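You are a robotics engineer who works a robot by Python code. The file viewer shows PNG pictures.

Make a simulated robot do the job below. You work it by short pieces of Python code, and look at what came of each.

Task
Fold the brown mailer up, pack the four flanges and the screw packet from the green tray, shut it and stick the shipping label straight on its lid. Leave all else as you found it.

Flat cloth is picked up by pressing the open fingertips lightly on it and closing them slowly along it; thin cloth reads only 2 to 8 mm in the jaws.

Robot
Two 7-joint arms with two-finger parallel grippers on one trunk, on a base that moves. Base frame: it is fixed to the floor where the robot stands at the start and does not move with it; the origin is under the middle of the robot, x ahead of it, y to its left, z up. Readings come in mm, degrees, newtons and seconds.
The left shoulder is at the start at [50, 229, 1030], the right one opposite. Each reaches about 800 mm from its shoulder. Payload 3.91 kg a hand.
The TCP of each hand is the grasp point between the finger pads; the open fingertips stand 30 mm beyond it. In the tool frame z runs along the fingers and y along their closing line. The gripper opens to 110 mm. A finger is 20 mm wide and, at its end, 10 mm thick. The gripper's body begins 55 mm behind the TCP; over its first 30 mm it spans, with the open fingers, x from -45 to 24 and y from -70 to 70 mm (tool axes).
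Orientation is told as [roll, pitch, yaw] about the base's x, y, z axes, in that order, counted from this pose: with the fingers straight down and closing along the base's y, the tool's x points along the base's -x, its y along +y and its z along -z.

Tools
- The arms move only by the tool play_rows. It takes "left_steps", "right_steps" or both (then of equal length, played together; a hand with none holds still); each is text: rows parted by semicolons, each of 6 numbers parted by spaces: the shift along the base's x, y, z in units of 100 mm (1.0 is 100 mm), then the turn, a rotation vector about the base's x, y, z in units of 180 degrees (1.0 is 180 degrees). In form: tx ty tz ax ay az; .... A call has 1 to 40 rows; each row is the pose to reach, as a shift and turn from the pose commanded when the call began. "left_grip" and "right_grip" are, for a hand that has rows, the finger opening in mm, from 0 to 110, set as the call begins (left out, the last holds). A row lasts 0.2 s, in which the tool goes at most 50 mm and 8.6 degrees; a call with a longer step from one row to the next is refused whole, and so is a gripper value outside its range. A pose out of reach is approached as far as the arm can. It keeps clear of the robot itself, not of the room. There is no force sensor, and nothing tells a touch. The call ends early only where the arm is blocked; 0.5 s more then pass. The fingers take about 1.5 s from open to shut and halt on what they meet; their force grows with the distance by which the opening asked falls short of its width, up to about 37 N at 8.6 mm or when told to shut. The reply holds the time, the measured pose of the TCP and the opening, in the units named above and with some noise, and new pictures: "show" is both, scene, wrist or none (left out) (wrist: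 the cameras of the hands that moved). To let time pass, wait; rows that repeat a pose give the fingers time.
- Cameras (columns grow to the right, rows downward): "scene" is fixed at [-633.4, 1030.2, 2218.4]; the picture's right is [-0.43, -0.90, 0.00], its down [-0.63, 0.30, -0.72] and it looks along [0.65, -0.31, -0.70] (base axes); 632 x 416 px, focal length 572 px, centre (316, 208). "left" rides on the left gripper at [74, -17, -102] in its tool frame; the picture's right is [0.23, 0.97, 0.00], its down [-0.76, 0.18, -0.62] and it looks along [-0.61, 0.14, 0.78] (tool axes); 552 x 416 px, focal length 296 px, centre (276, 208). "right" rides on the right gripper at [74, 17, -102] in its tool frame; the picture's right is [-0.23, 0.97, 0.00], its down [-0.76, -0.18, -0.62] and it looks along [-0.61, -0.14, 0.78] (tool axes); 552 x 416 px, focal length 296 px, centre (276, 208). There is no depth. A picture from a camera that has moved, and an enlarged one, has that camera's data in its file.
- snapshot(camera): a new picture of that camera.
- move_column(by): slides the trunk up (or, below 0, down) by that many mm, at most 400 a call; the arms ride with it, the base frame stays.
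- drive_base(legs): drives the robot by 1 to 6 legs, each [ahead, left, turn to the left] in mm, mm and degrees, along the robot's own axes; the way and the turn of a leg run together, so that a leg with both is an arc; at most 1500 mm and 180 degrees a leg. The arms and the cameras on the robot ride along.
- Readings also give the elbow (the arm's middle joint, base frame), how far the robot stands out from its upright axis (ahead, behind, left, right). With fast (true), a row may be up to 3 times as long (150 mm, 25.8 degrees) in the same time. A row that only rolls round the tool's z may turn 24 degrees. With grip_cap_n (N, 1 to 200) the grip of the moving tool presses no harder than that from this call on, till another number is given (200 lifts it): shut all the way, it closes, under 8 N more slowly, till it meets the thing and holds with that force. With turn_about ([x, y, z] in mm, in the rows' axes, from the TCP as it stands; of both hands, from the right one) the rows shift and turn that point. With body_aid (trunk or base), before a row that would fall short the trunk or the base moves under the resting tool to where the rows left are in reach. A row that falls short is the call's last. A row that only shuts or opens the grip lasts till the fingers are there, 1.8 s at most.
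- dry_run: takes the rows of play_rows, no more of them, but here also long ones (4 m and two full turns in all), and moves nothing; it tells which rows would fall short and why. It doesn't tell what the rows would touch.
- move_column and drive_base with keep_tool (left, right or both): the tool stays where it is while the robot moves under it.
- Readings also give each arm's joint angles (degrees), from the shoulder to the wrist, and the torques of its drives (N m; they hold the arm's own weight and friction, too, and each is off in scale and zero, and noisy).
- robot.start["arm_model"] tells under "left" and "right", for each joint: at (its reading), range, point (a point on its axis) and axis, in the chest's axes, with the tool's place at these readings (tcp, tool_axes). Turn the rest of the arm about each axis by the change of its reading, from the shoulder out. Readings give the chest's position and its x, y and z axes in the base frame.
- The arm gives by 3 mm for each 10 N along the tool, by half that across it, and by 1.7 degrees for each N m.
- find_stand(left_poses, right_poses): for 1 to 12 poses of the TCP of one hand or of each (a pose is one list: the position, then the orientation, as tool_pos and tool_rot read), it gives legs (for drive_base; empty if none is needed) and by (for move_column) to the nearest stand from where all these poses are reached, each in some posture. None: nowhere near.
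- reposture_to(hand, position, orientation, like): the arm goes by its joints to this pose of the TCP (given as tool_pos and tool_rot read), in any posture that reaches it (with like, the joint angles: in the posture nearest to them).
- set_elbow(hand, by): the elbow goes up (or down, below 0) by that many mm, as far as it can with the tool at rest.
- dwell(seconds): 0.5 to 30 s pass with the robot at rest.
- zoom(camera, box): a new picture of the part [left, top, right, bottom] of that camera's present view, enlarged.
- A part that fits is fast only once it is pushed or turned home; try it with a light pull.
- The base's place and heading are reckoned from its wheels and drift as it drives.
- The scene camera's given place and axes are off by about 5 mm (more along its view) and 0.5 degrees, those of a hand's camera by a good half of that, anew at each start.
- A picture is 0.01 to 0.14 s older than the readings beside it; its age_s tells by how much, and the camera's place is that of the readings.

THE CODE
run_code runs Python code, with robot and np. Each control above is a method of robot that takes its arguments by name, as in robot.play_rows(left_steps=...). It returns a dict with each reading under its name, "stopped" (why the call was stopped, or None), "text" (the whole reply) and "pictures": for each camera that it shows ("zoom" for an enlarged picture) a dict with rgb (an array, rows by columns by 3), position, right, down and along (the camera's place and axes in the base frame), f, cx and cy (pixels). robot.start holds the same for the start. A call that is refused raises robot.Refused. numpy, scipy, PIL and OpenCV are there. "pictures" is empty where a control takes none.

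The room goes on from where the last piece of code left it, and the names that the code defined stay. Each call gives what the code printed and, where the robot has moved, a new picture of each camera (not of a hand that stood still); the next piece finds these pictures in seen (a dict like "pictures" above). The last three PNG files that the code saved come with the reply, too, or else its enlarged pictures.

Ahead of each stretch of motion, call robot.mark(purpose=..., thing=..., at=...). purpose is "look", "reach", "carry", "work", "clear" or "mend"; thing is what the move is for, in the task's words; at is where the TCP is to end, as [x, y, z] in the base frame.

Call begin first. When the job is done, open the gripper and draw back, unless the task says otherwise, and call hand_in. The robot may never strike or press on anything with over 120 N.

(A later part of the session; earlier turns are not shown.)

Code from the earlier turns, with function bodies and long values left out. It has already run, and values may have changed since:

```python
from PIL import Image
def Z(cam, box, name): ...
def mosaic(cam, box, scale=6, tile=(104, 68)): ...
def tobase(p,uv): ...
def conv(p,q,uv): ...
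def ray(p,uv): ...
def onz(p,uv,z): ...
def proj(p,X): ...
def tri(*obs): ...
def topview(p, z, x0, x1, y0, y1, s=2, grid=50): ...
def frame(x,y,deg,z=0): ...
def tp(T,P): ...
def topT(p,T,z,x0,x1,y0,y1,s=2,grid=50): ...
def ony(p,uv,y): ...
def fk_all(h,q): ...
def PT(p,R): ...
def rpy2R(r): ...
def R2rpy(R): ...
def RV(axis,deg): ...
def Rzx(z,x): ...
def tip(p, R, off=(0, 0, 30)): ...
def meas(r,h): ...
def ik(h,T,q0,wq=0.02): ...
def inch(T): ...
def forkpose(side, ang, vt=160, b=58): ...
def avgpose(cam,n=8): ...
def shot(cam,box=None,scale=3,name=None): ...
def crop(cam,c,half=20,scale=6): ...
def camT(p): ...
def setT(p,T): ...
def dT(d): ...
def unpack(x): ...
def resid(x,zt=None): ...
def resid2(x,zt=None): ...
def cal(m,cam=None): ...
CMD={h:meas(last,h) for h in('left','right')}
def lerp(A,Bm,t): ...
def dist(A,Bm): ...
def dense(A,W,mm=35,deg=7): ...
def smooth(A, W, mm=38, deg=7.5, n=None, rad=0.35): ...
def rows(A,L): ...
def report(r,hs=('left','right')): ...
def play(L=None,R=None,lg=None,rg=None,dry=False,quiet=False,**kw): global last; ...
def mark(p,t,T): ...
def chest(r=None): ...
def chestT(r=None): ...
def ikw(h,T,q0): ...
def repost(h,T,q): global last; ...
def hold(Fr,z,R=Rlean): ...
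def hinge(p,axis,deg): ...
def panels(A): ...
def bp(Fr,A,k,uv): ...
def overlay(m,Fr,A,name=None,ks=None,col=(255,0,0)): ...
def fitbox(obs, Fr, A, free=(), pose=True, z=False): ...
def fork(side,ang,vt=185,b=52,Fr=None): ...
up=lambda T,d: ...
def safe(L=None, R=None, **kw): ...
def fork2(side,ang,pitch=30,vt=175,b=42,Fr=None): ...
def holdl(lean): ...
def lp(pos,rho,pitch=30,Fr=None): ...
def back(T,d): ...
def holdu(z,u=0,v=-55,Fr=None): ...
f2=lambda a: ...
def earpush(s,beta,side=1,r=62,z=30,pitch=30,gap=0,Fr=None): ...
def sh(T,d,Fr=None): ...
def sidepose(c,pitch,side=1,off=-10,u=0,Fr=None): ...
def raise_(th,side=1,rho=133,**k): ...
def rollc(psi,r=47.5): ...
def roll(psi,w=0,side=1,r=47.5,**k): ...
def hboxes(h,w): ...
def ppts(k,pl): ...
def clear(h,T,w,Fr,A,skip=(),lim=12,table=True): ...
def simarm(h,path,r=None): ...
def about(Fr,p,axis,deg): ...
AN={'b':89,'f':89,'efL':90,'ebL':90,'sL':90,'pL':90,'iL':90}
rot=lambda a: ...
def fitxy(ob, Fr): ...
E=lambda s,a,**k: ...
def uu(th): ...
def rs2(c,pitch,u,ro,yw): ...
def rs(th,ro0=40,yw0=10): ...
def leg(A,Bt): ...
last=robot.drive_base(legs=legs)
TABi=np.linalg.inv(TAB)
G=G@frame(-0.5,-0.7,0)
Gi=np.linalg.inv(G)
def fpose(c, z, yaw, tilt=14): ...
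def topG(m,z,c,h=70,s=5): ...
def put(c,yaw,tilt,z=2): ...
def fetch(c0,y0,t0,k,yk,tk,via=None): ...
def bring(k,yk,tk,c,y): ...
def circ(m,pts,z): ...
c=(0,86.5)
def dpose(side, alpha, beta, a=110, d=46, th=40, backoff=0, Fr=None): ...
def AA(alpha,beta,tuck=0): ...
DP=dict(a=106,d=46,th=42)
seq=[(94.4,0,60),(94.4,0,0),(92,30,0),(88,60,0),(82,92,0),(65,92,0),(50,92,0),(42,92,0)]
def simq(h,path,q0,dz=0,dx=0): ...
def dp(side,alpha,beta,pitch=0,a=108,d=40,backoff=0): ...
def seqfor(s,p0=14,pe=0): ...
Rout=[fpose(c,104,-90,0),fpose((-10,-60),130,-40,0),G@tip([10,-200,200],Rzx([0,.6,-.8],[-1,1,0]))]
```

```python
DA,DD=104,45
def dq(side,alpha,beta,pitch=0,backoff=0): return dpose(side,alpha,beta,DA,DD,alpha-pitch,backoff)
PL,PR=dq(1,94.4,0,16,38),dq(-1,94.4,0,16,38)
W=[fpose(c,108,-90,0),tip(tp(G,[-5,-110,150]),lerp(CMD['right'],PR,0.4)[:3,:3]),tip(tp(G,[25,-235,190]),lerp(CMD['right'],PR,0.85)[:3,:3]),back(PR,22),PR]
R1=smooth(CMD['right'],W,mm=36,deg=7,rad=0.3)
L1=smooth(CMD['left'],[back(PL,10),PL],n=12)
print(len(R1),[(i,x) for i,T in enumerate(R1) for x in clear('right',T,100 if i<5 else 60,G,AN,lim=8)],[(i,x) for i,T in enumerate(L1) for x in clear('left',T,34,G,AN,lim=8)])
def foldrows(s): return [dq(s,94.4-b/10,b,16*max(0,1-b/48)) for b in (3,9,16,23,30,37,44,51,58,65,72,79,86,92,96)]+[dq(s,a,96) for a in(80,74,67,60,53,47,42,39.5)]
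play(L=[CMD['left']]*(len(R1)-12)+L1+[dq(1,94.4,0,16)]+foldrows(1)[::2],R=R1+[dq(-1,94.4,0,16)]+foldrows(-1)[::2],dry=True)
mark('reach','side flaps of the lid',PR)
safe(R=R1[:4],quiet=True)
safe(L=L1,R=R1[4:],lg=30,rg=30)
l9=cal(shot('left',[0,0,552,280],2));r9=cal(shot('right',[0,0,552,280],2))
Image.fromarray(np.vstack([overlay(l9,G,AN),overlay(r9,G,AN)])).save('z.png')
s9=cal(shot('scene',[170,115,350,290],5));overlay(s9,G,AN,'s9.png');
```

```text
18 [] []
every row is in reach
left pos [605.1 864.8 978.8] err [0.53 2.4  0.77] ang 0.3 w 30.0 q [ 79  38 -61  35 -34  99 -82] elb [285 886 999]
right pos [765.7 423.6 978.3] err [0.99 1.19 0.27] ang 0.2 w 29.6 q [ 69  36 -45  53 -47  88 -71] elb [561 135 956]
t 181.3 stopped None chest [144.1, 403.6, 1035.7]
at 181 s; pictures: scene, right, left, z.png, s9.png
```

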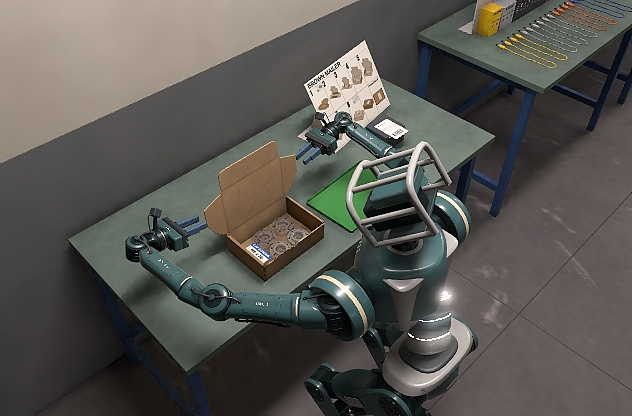

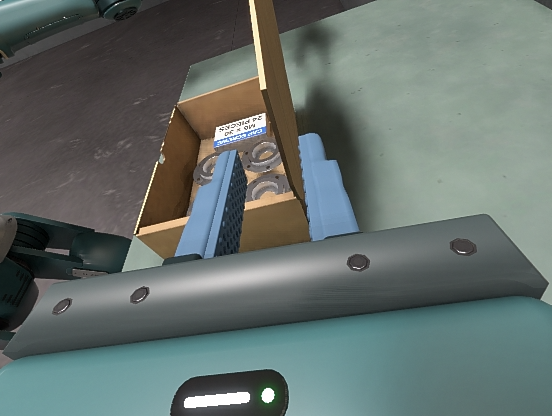

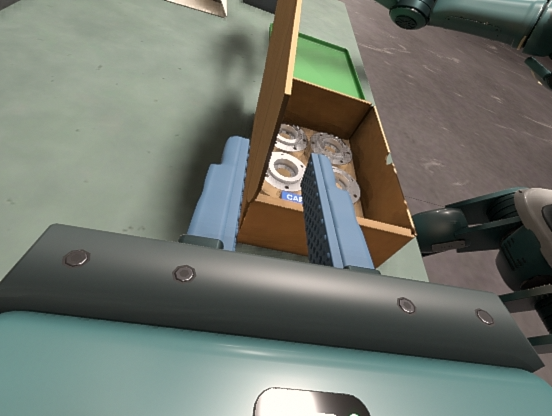

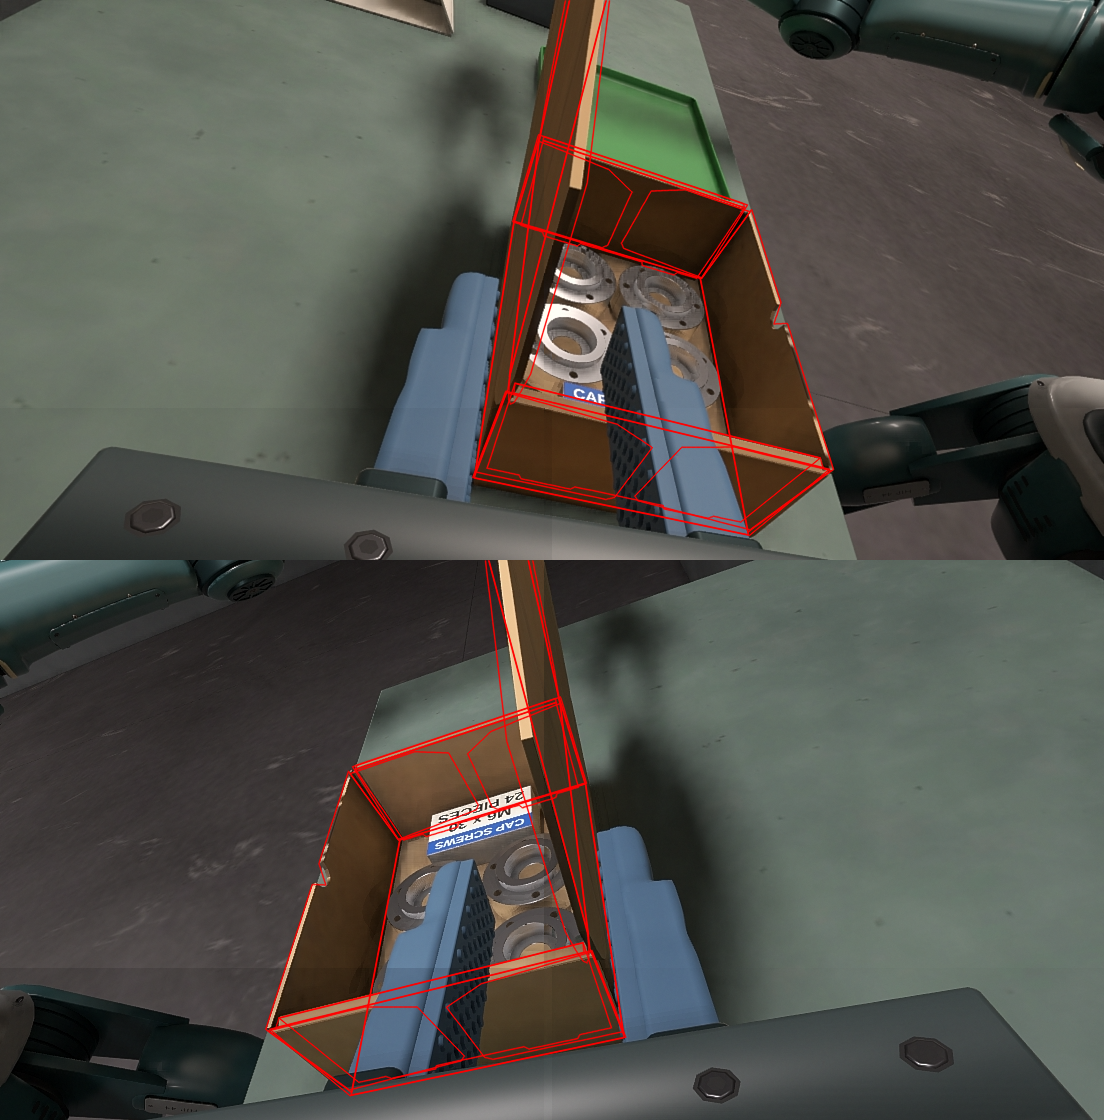

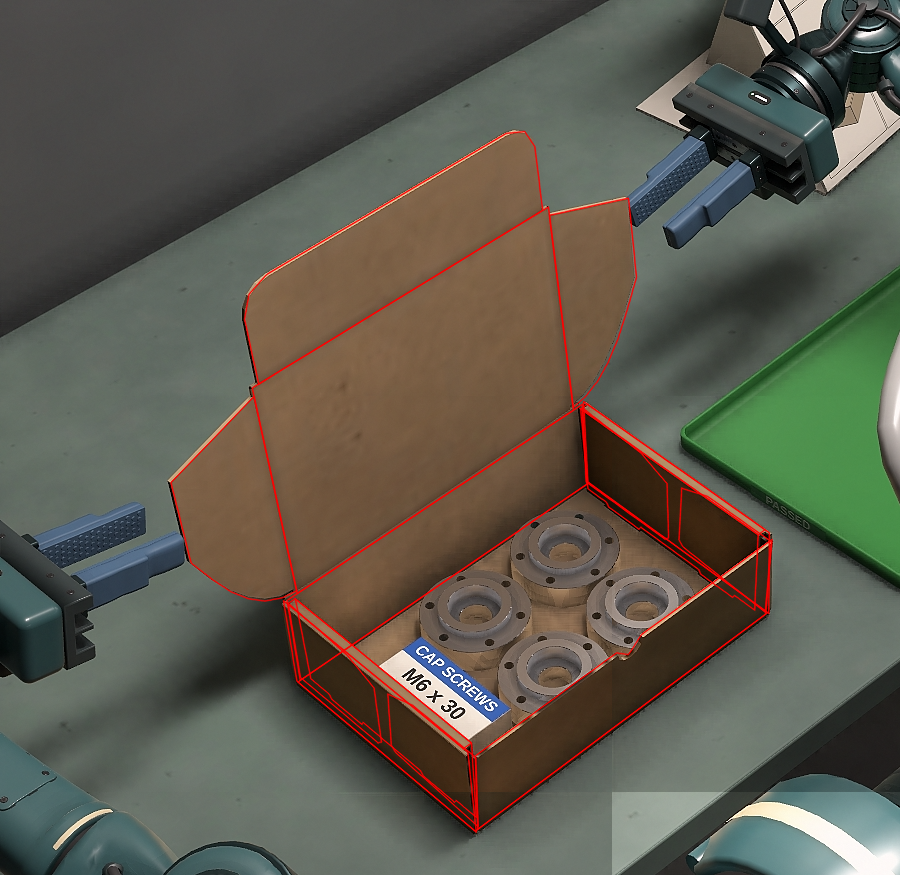

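```python
AN['b']=89.3
Li=[dq(1,94.4,0,16,k) for k in(26,12,3,0)];Ri=[dq(-1,94.4,0,16,k) for k in(26,12,3,0)]
safe(L=Li,R=Ri,lg=14,rg=14,quiet=True)
mark('work','side flaps of the lid',dq(-1,85,96))
play(L=[Li[-1]],R=[Ri[-1]],lg=1.2,rg=1.2)
fl,fr=foldrows(1),foldrows(-1)
safe(L=fl[:17],R=fr[:17])
A=AA(74,94)
l9=cal(shot('left',[0,0,552,280],2));r9=cal(shot('right',[0,0,552,280],2))
Image.fromarray(np.vstack([overlay(l9,G,A),overlay(r9,G,A)])).save('z.png')
s9=cal(shot('scene',[170,115,350,290],5));overlay(s9,G,A,'s9.png');
```

```text
left pos [619.8 827.7 970.5] err [ 0.89 -0.3   0.21] ang 0.2 w 2.1 q [ 77  38 -61  43 -34  92 -79] elb [281 886 983]
right pos [753.5 458.3 971. ] err [-0.09  0.32  0.71] ang 0.3 w 1.6 q [ 68  33 -46  56 -48  82 -69] elb [562 144 948]
t 183.0 stopped None chest [144.3, 403.6, 1035.7]
left pos [542.9 714.  954.1] err [-0.5   0.85  4.49] ang 1.5 w 1.8 q [ 69  45 -88 134 -20 -94 -90] elb [238 903 951]
right pos [621.4 497.5 953. ] err [-0.52  0.07  3.39] ang 1.5 w 1.6 q [  50   24  -70  127  -33  -95 -110] elb [520 178 853]
t 188.2 stopped None chest [143.8, 403.6, 1035.9]
at 188 s; pictures: scene, right, left, z.png, s9.png
```

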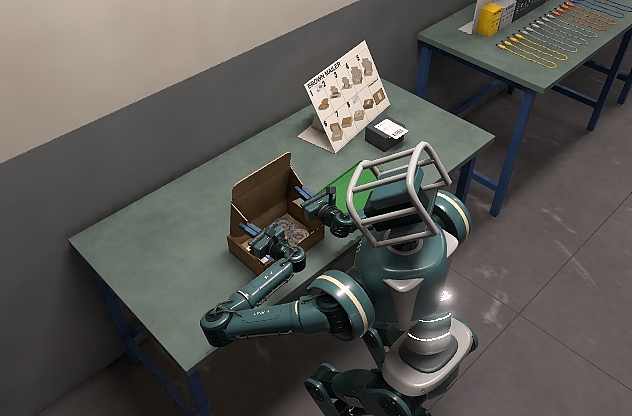

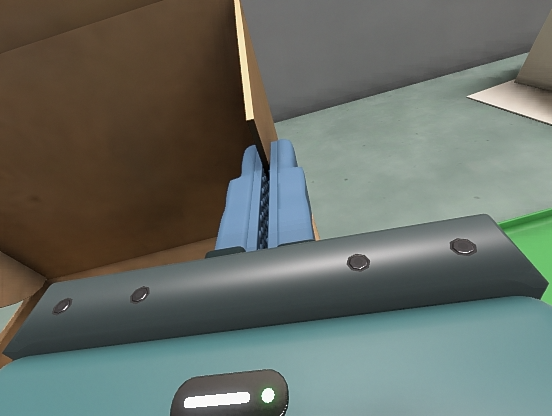

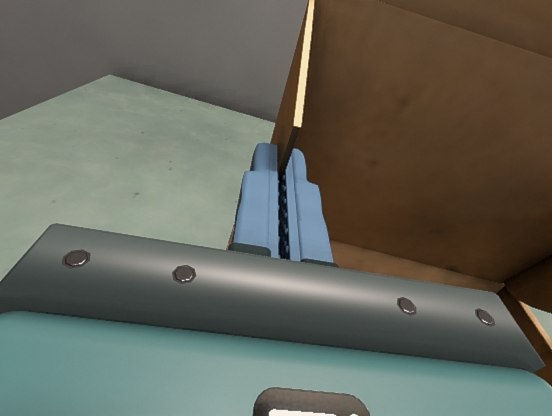

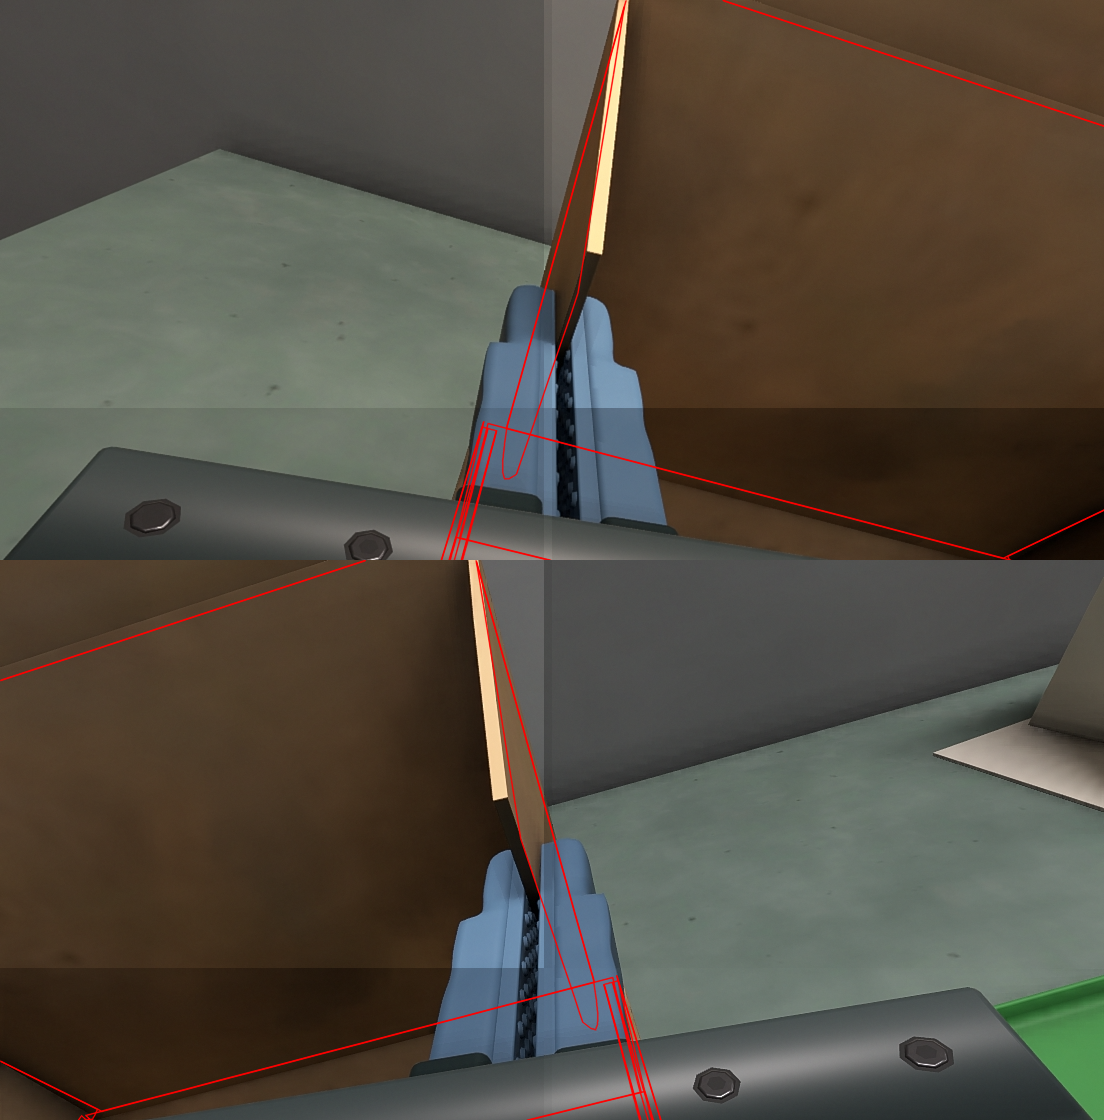

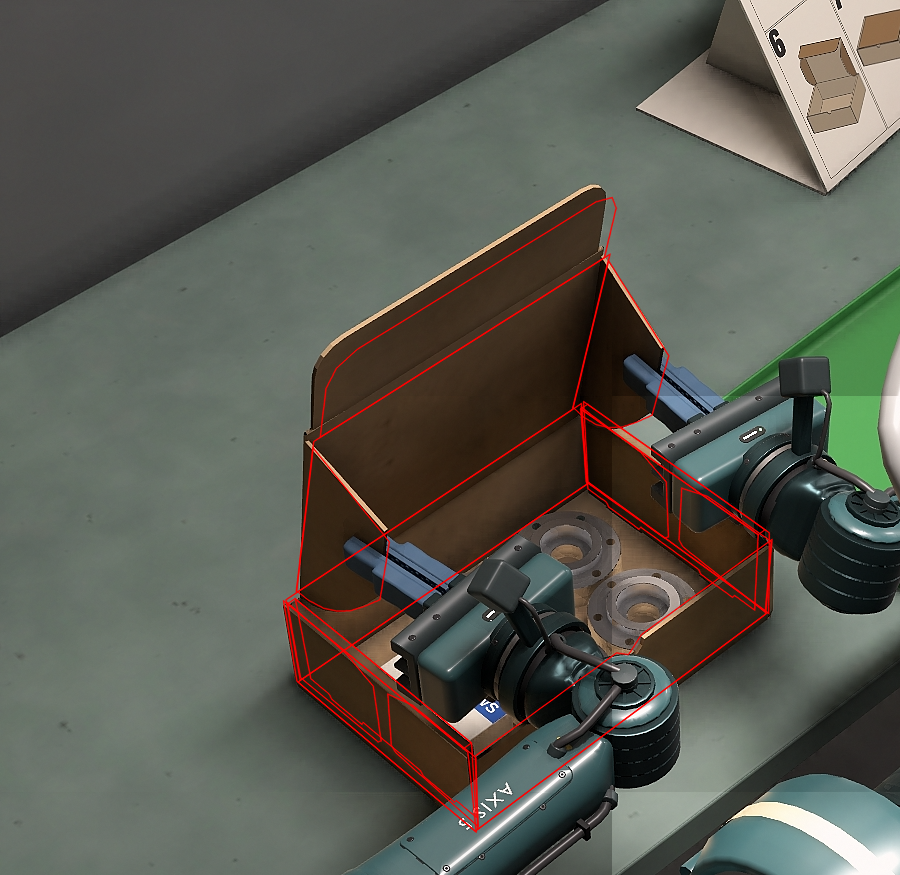

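```python
mark('work','lid of the mailer',dq(-1,39.5,98))
last=robot.set_elbow(hand='right',by=100);report(last)
print(tp(TABi,last['right_elbow']))
als=(72,66,60,54,48,43,40)
safe(L=[dq(1,a,98.5) for a in als],R=[dq(-1,a,98.5) for a in als],lg=4.4,rg=4.4)
print(tp(TABi,last['right_elbow']))
A=AA(40,93)
l9=cal(shot('left',[0,0,552,280],2));r9=cal(shot('right',[0,0,552,280],2))
Image.fromarray(np.vstack([overlay(l9,G,A),overlay(r9,G,A)])).save('z.png')
s9=cal(shot('scene',[200,150,350,290],6,'s8.png'));overlay(s9,G,A,'s9.png');
```

```text
left pos [542.6 713.9 953.9] err [-0.8   0.75  4.29] ang 1.2 w 1.7 q [ 69  45 -88 134 -20 -94 -90] elb [239 902 953]
right pos [621.1 497.4 952.8] err [-0.82 -0.03  3.19] ang 1.5 w 1.5 q [  71   28  -91  127  -20 -104  -91] elb [565 177 947]
t 189.3 stopped None chest [143.1, 401.3, 1037.0]
[  10.64 -894.45  167.13]
left pos [508.1 699.9 896.3] err [-0.89  1.18  1.  ] ang 0.1 w 3.5 q [ 60  45 -94 136 -32 -97 -82] elb [228 895 920]
right pos [586.1 485.4 895.4] err [-0.18 -0.96  0.1 ] ang 0.1 w 3.8 q [  61   27  -95  128  -31 -107  -85] elb [546 174 900]
t 191.4 stopped None chest [143.5, 401.3, 1037.1]
[  -7.63 -891.28  119.73]
at 191 s; pictures: scene, right, left, z.png, s8.png, s9.png
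```

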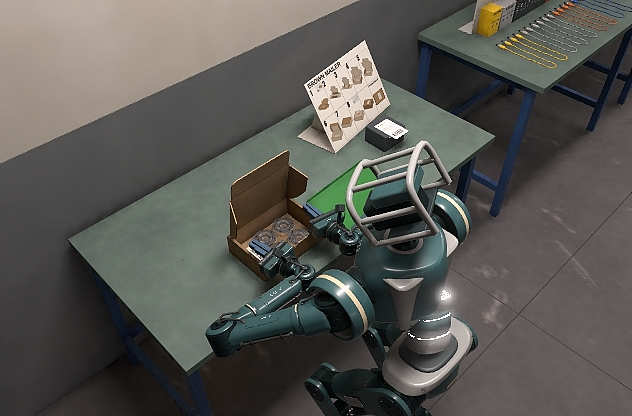

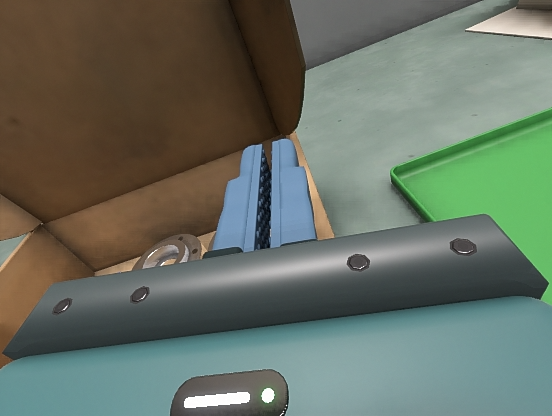

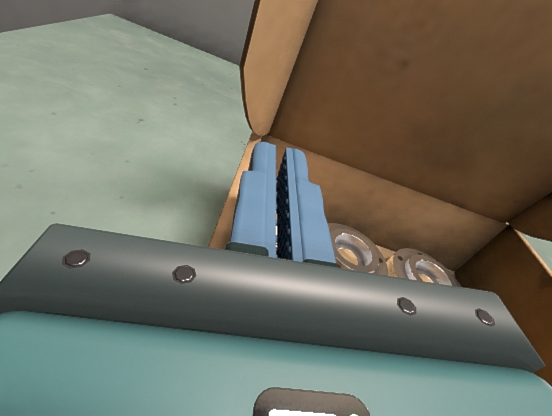

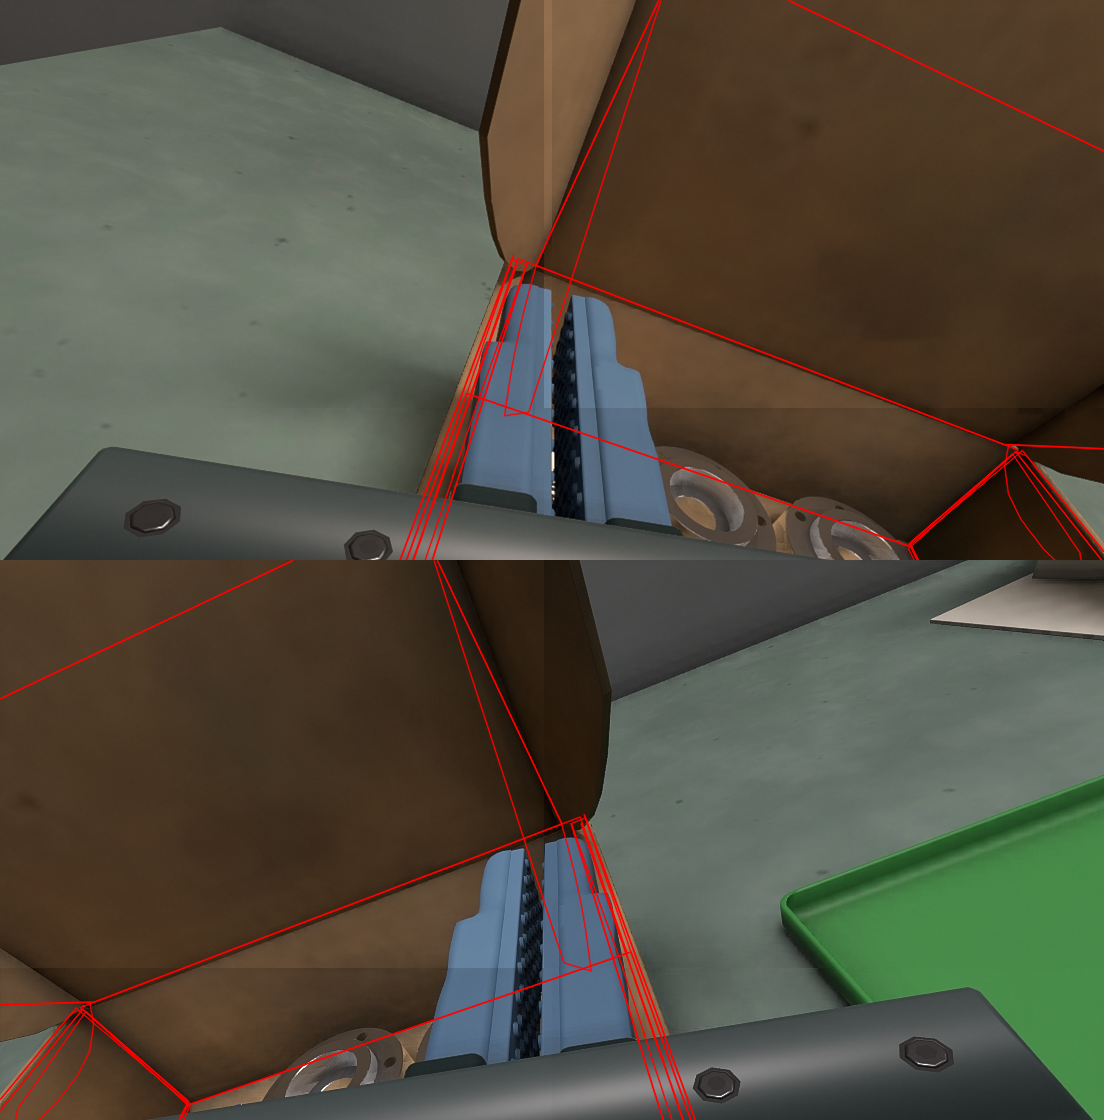

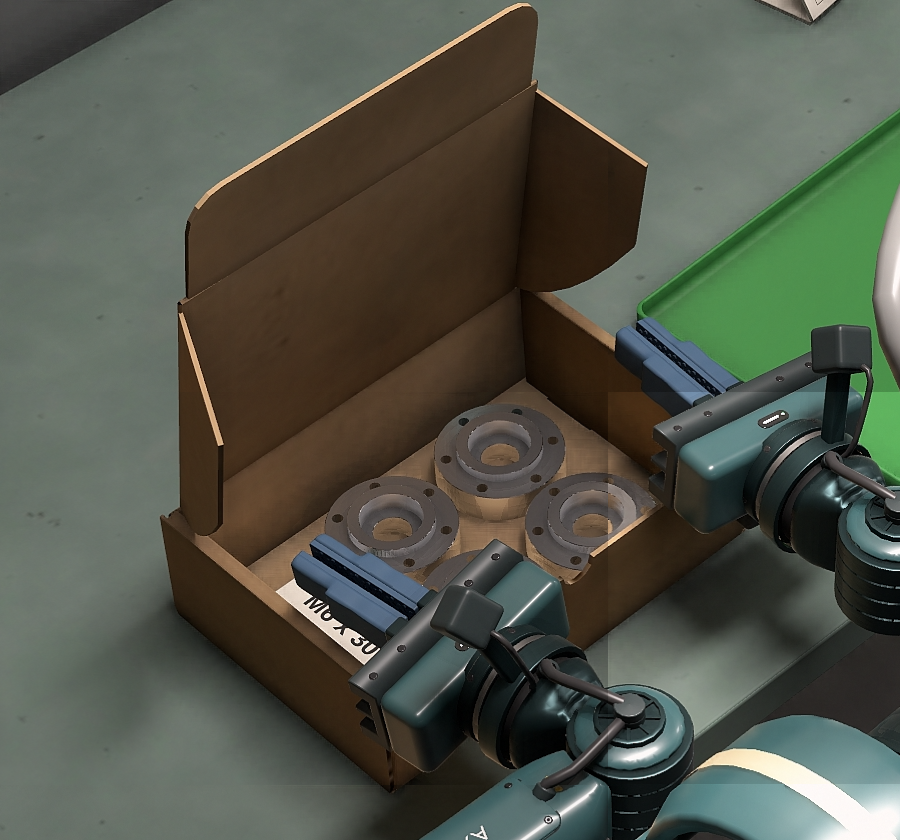

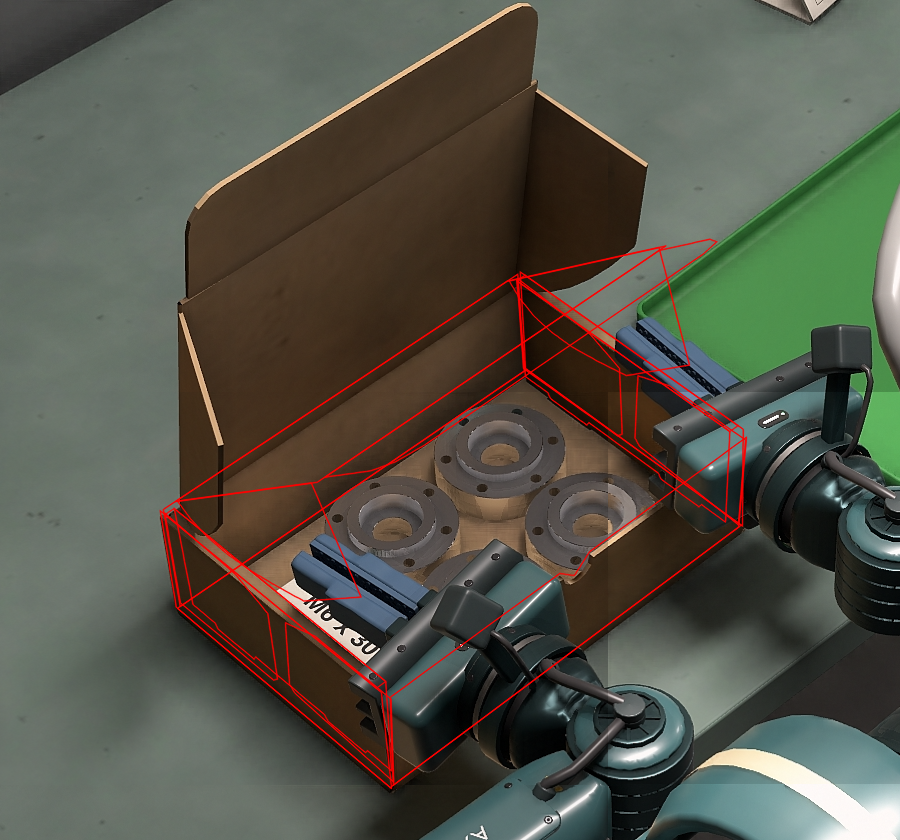

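```python
ob=[(s9,'sL',(90.5,212),(162,516)),(s9,'lid',(168,-122.5),(519,289)),(s9,'lid',(342.3,122.5),(180,303)),(s9,'lid',(342.3,-122.5),(537,84)),(s9,'dL',(311.1,191.4),(220,445)),(s9,'dR',(311.1,-191.4),(647,165)),(s9,'dR',(244.1,-191.4),(637,245)),(s9,'base',(90.5,133),(176,607)),(s9,'base',(-90.5,133),(392,790)),(s9,'base',(88.5,-125.5),(526,381)),
(l9,'lid',(168,122.5),(538,265)),(l9,'lid',(168,-122.5),(1014,447)),(l9,'dL',(244.1,191.4),(484,132)),(r9,'lid',(168,-122.5),(566,822-560)),(r9,'lid',(168,122.5),(87,1006-560)),(r9,'dR',(244.1,-191.4),(610,698-560))]
Gn,An=fitbox(ob,G,dict(AN,lid=5,dL=58,dR=58),('b','lid','dL','dR'))
overlay(s9,Gn,An,'s9.png');Image.fromarray(np.vstack([overlay(l9,Gn,An),overlay(r9,Gn,An)])).save('z.png')
```

```text
shift [-3.04  0.48 -0.57  0.  ] {'b': 90.4, 'lid': 9.3, 'dL': 67.4, 'dR': 67.7} res [ 1. -4. -5. -3. -1. -1.  1. -3. -2. -1.  1.  1. -1.  1.  3.  2. -0.  2. -2. -1. -2.  4. -3.  6. -1.  3. -2.  7.  5.  0.  0. -1.]
at 191 s; pictures: s9.png, z.png
```

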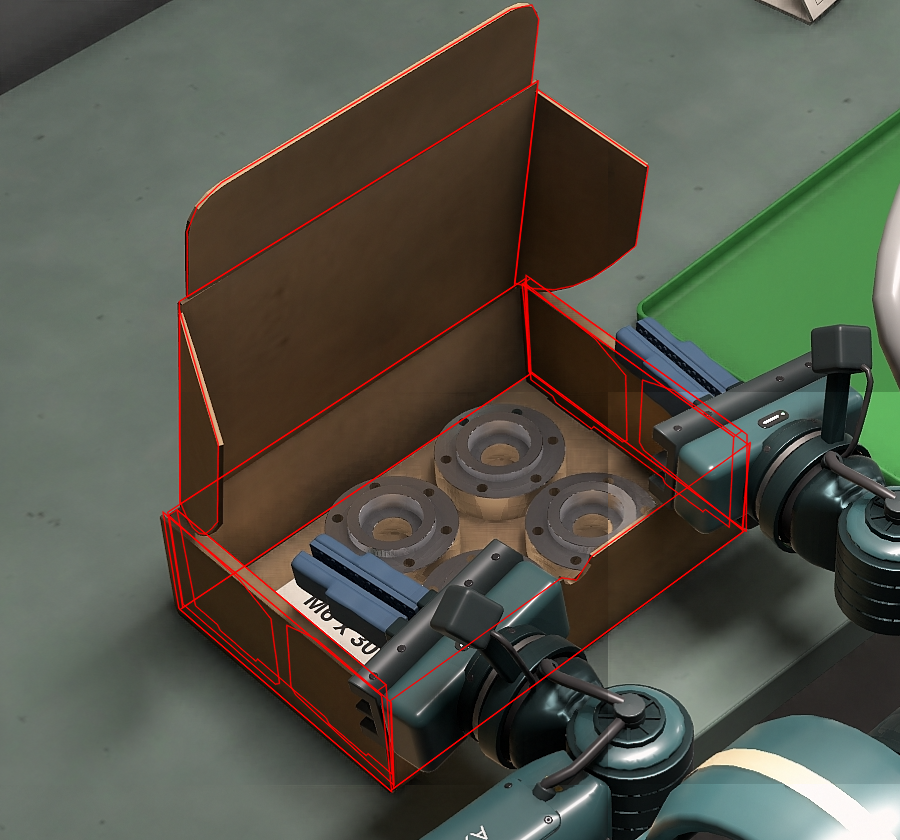

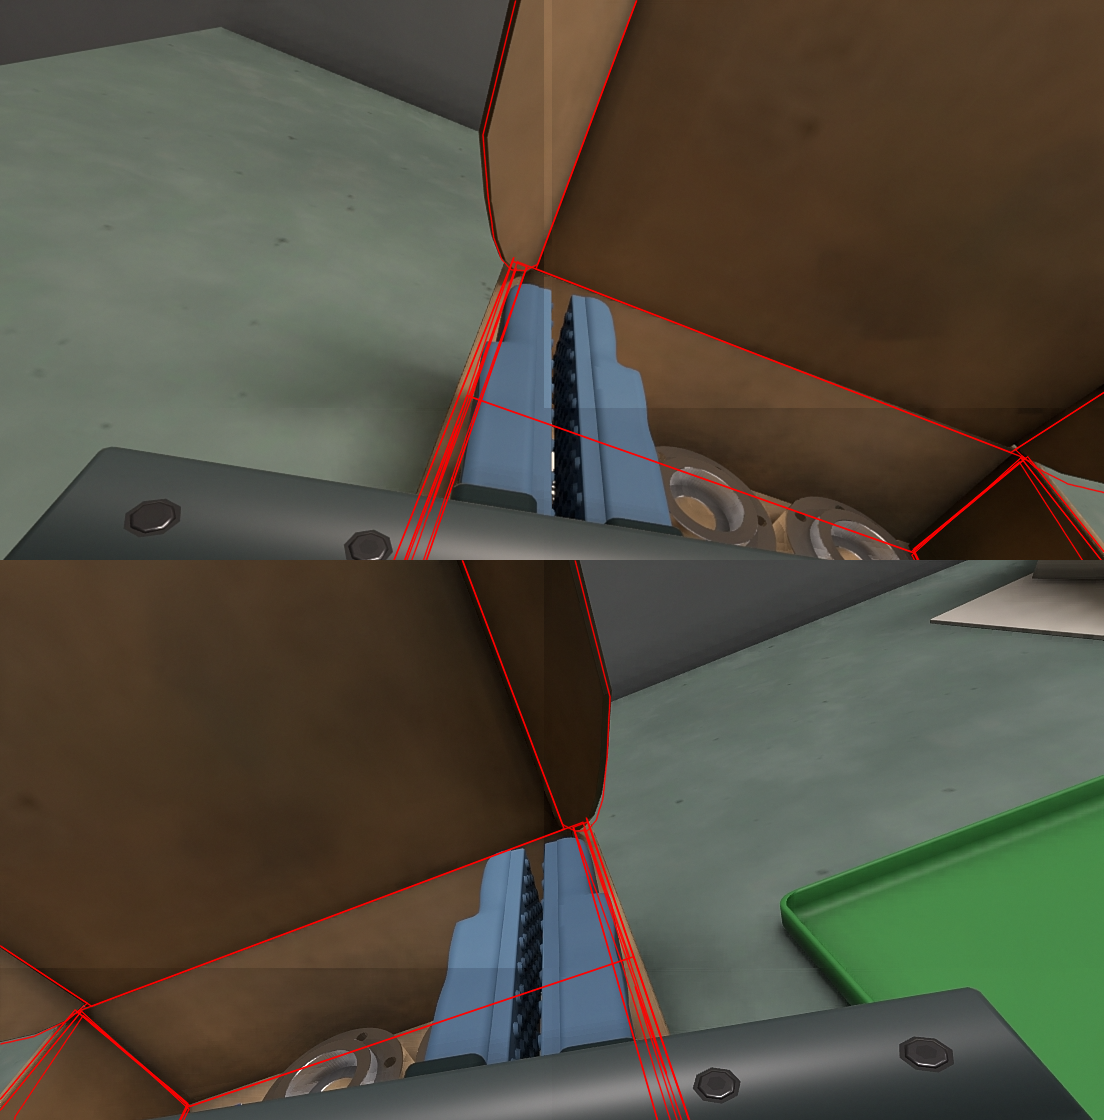

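```python
G=G@frame(-2.6,0.4,-0.5);Gi=np.linalg.inv(G);AN['b']=90.2
def dr(side,alpha,beta,backoff=0): return dpose(side,alpha,beta,104,44,40,backoff)
def low(s): return [dr(s,a,b) for a,b in((80.3,71),(79.6,78),(78.5,85),(76,91),(71,92.5),(65,92.5),(58.5,92.5),(52,92.5),(46,92.5),(42,92.5),(40,92.5))]
A0=AA(80.7,67.5)
PP={}
for h,s in(('left',1),('right',-1)):
    P_=dr(s,80.7,67.5,52)
    PP[h]=smooth(CMD[h],[lerp(sh(CMD[h],[-25,0,10]),back(P_,15),0.6),P_],mm=30,deg=6.5,n=11)
    print(h,[(i,x) for i,T in enumerate(PP[h]) for x in clear(h,T,28,G,A0,lim=10)],max(dist(a,b)[1] for a,b in zip(PP[h],PP[h][1:])))
    for o in simq(h,PP[h][::3]+[dr(s,80.7,67.5)]+low(s)[::2],last[h+'_joint angles']): print(h,*o)
for al,tk in((50,0),(40,0),(40,60),(40,101)):
    print(al,tk,clear('left',dr(1,al,92.5),2,G,AA(al,92.5,tk),skip=[('dL','tip'),('dL','shank')],lim=14))
play(L=PP['left']+[dr(1,80.7,67.5)]+low(1),R=PP['right']+[dr(-1,80.7,67.5)]+low(-1),dry=True);
```

```text
left [(0, (6, 'f', 'bump'))] 5.0335713317762165
left [ 61.  47. -93. 138. -28. -95. -83.] 0.0 [-248.  399.  145.]
left [ 69.  56. -81. 142.   1. -82. -95.] 16.0 [-269.  432.  188.]
left [  78.   64.  -70.  142.   36.  -74. -113.] 6.0 [-298.  457.  230.]
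left [  85.   65.  -64.  131.   64.  -73. -135.] 0.0 [-298.  458.  250.]
left [  82.   59.  -68.  123.   61.  -70. -139.] 0.0 [-272.  443.  238.]
left [  82.   58.  -68.  125.   58.  -72. -133.] 0.0 [-267.  439.  238.]
left [  82.   51.  -70.  128.   46.  -85. -114.] 0.0 [-237.  415.  233.]
left [  78.   48.  -73.  134.   31.  -92. -101.] 0.0 [-228.  404.  216.]
left [ 71.  50. -81. 140.   6. -91. -94.] 0.0 [-244.  412.  188.]
left [ 63.  51. -91. 140. -22. -90. -87.] 0.0 [-258.  414.  158.]
left [ 59.  50. -95. 137. -35. -90. -84.] 0.0 [-264.  412.  145.]
right [(0, (5, 'f', 'bump')), (0, (8, 'efR', 'bump'))] 4.978543503183337
right [  62.   29.  -94.  130.  -27. -106.  -87.] 0.0 [-185. -401.  123.]
right [  69.   36.  -83.  140.   -2. -100.  -96.] 0.0 [-188. -438.  164.]
right [  76.   43.  -70.  140.   29.  -93. -107.] 0.0 [-198. -467.  205.]
right [  81.   45.  -61.  131.   54.  -88. -124.] 0.0 [-204. -479.  230.]
right [  79.   43.  -64.  123.   51.  -83. -129.] 0.0 [-195. -467.  216.]
right [  79.   41.  -65.  123.   49.  -86. -125.] 0.0 [-190. -460.  216.]
right [  79.   33.  -68.  124.   39.  -98. -108.] 0.0 [-167. -423.  212.]
right [  77.   29.  -73.  127.   26. -105.  -98.] 0.0 [-160. -405.  199.]
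right [  74.   30.  -85.  133.    5. -106.  -91.] 0.0 [-167. -410.  179.]
right [  70.   30.  -98.  133.  -18. -107.  -86.] 0.0 [-173. -409.  158.]
right [  68.   30. -103.  130.  -29. -107.  -83.] 0.0 [-176. -406.  148.]
50 0 []
40 0 [(8, 'f', 'bump'), (9, 'efL', 'bump'), (13, 'f', 'rail'), (14, 'sL', 'bump')]
40 60 [(8, 'f', 'bump'), (9, 'efL', 'bump'), (13, 'f', 'rail'), (14, 'sL', 'bump')]
40 101 [(8, 'f', 'bump'), (8, 'tuck', 'shank+'), (9, 'efL', 'bump'), (13, 'f', 'rail')]
left hand would fall short: row 4, 5, 6, 7, 8 (row 4: joint 4 at its end (1 is at the shoulder); short by 13.0 mm and 5.0 degrees; another posture of the arm reaches the last pose; with body_aid the robot looks for a place from which the rows are in reach)
at 191 s; pictures: scene
```

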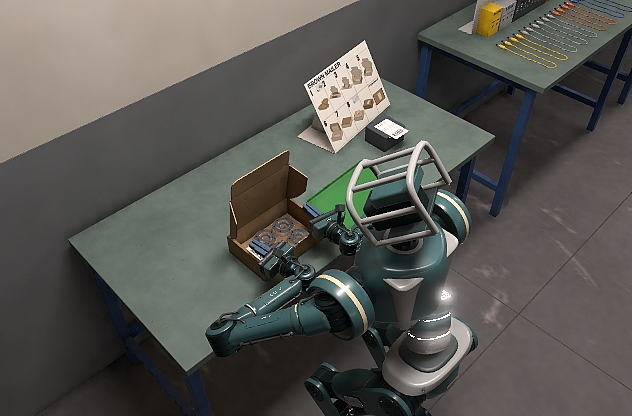

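```python
def tlerp(A,Bm,t):
    M=lerp(A,Bm,t);return tip(tp(A,[0,0,30])*(1-t)+tp(Bm,[0,0,30])*t,M[:3,:3])
for h,s in(('left',1),('right',-1)):
    P_=dr(s,80.7,67.5,52)
    PP[h]=[tlerp(CMD[h],P_,t) for t in(0.05,0.16,0.29,0.42,0.55,0.68,0.81,0.93,1)]
    print(h,[(i,x) for i,T in enumerate(PP[h]) for x in clear(h,T,28,G,A0,lim=9)],max(dist(a,b)[1] for a,b in zip(PP[h],PP[h][1:])))
play(L=PP['left']+[dr(1,80.7,67.5)]+low(1),R=PP['right']+[dr(-1,80.7,67.5)]+low(-1),dry=True)
mark('mend','side flaps of the lid',PP['right'][-1])
safe(L=PP['left'],R=PP['right'],lg=28,rg=28)
l9=cal(shot('left',[0,0,552,280],2));r9=cal(shot('right',[0,0,552,280],2))
Image.fromarray(np.vstack([overlay(l9,G,A0),overlay(r9,G,A0)])).save('z.png')
s9=cal(shot('scene',[200,140,350,290],6));overlay(s9,G,A0,'s9.png');
```

```text
left [(0, (5, 'f', 'bump')), (5, (8, 'dL', 'tip-')), (6, (8, 'dL', 'tip-'))] 6.5436427313090695
right [(0, (4, 'f', 'bump')), (0, (7, 'efR', 'bump')), (5, (8, 'dR', 'tip+')), (6, (8, 'dR', 'tip+'))] 6.472106554138332
every row is in reach
left pos [ 511.4  750.7 1012.1] err [0.08 0.97 1.62] ang 0.2 w 27.6 q [  95   66  -74  129   70  -70 -138] elb [ 149  939 1056]
right pos [ 617.6  448.9 1011.8] err [-0.21 -0.11  1.32] ang 0.1 w 27.6 q [  85   46  -62  129   59  -87 -126] elb [ 555   83 1028]
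t 193.6 stopped None chest [143.4, 401.3, 1037.1]
at 194 s; pictures: scene, right, left, z.png, s9.png
```

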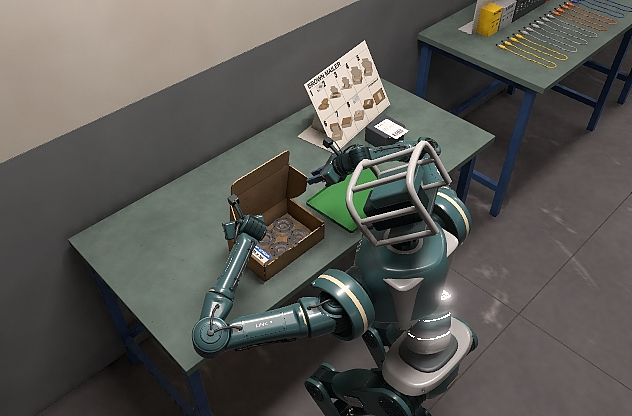

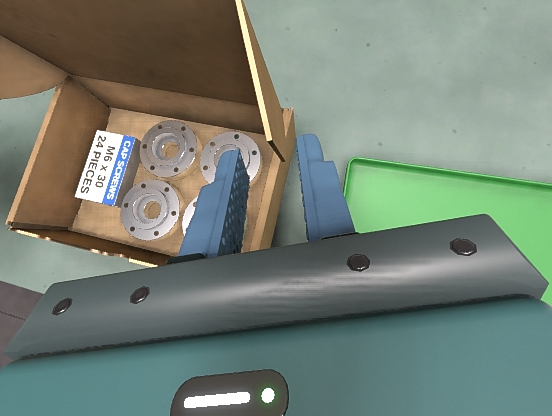

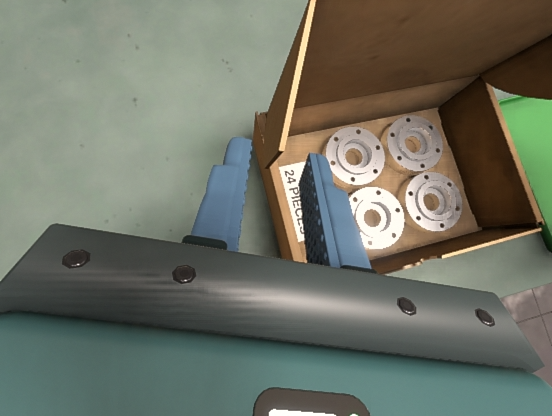

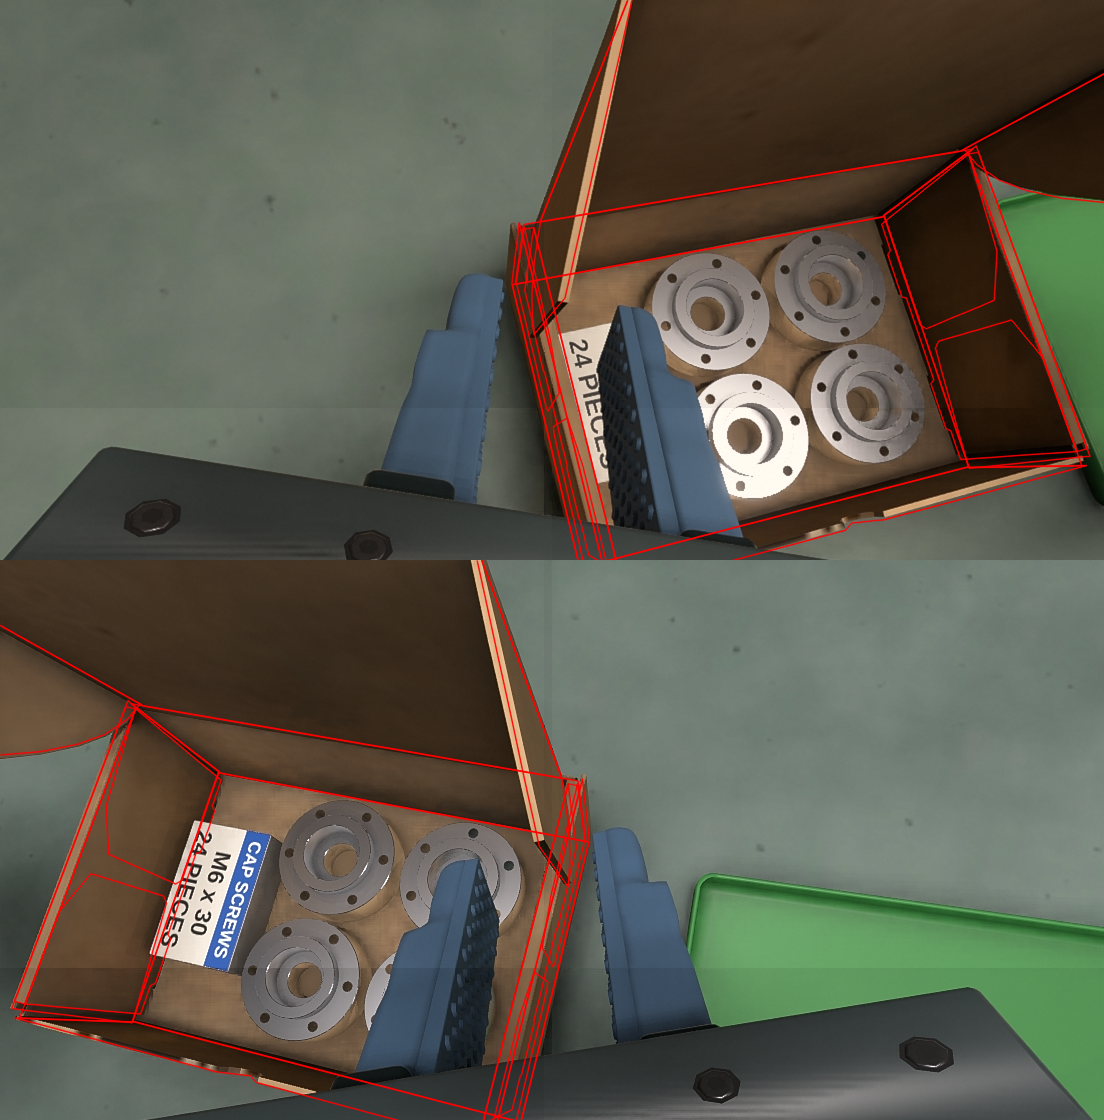

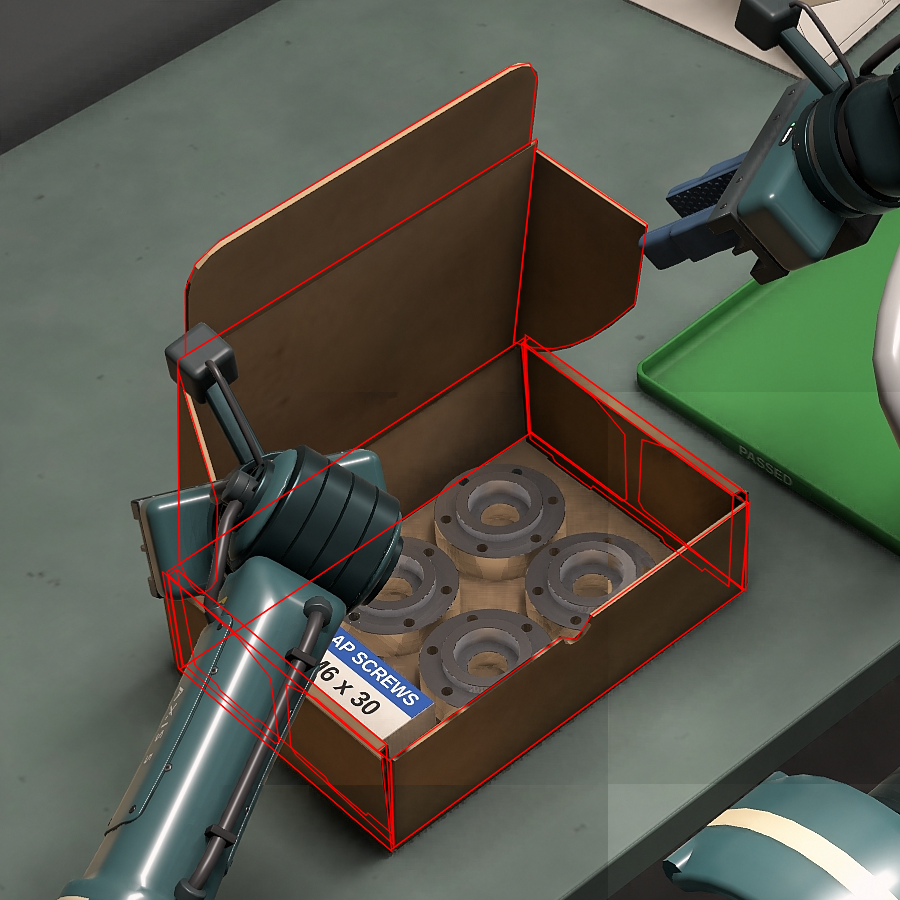

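```python
safe(L=[dr(1,80.7,67.5,k) for k in(38,20,6,0)],R=[dr(-1,80.7,67.5,k) for k in(38,20,6,0)],lg=14,rg=14,quiet=True)
mark('work','lid of the mailer',dr(-1,40,92.5))
play(L=[CMD['left']],R=[CMD['right']],lg=0,rg=0)
safe(L=low(1),R=low(-1))
print(tp(TABi,last['right_elbow']))
A=AA(40,92.5)
l9=cal(shot('left',[0,0,552,280],2));r9=cal(shot('right',[0,0,552,280],2))
Image.fromarray(np.vstack([overlay(l9,G,A),overlay(r9,G,A)])).save('z.png')
s9=cal(shot('scene',[200,150,350,290],6,'s8.png'));overlay(s9,G,A,'s9.png');
```

```text
left pos [550.8 751.6 975.5] err [ 0.31  1.57 -0.79] ang 0.3 w 2.2 q [  90   60  -77  123   63  -66 -137] elb [ 180  935 1040]
right pos [647.6 473.1 976.8] err [-0.84 -0.33  0.51] ang 0.2 w 2.1 q [  81   43  -66  123   52  -81 -128] elb [ 562  100 1009]
t 195.4 stopped None chest [143.5, 401.2, 1037.1]
left pos [503.6 705.8 895.5] err [0.1  1.03 2.09] ang 0.1 w 2.2 q [  69   50 -104  138  -32  -93  -79] elb [218 913 953]
right pos [582.6 478.9 895.2] err [-0.84 -0.13  1.79] ang 0.6 w 1.9 q [  71   29 -106  131  -27 -108  -80] elb [563 173 944]
t 198.1 stopped None chest [143.1, 401.5, 1038.1]
[   7.34 -897.54  163.63]
at 198 s; pictures: scene, right, left, z.png, s8.png, s9.png
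```

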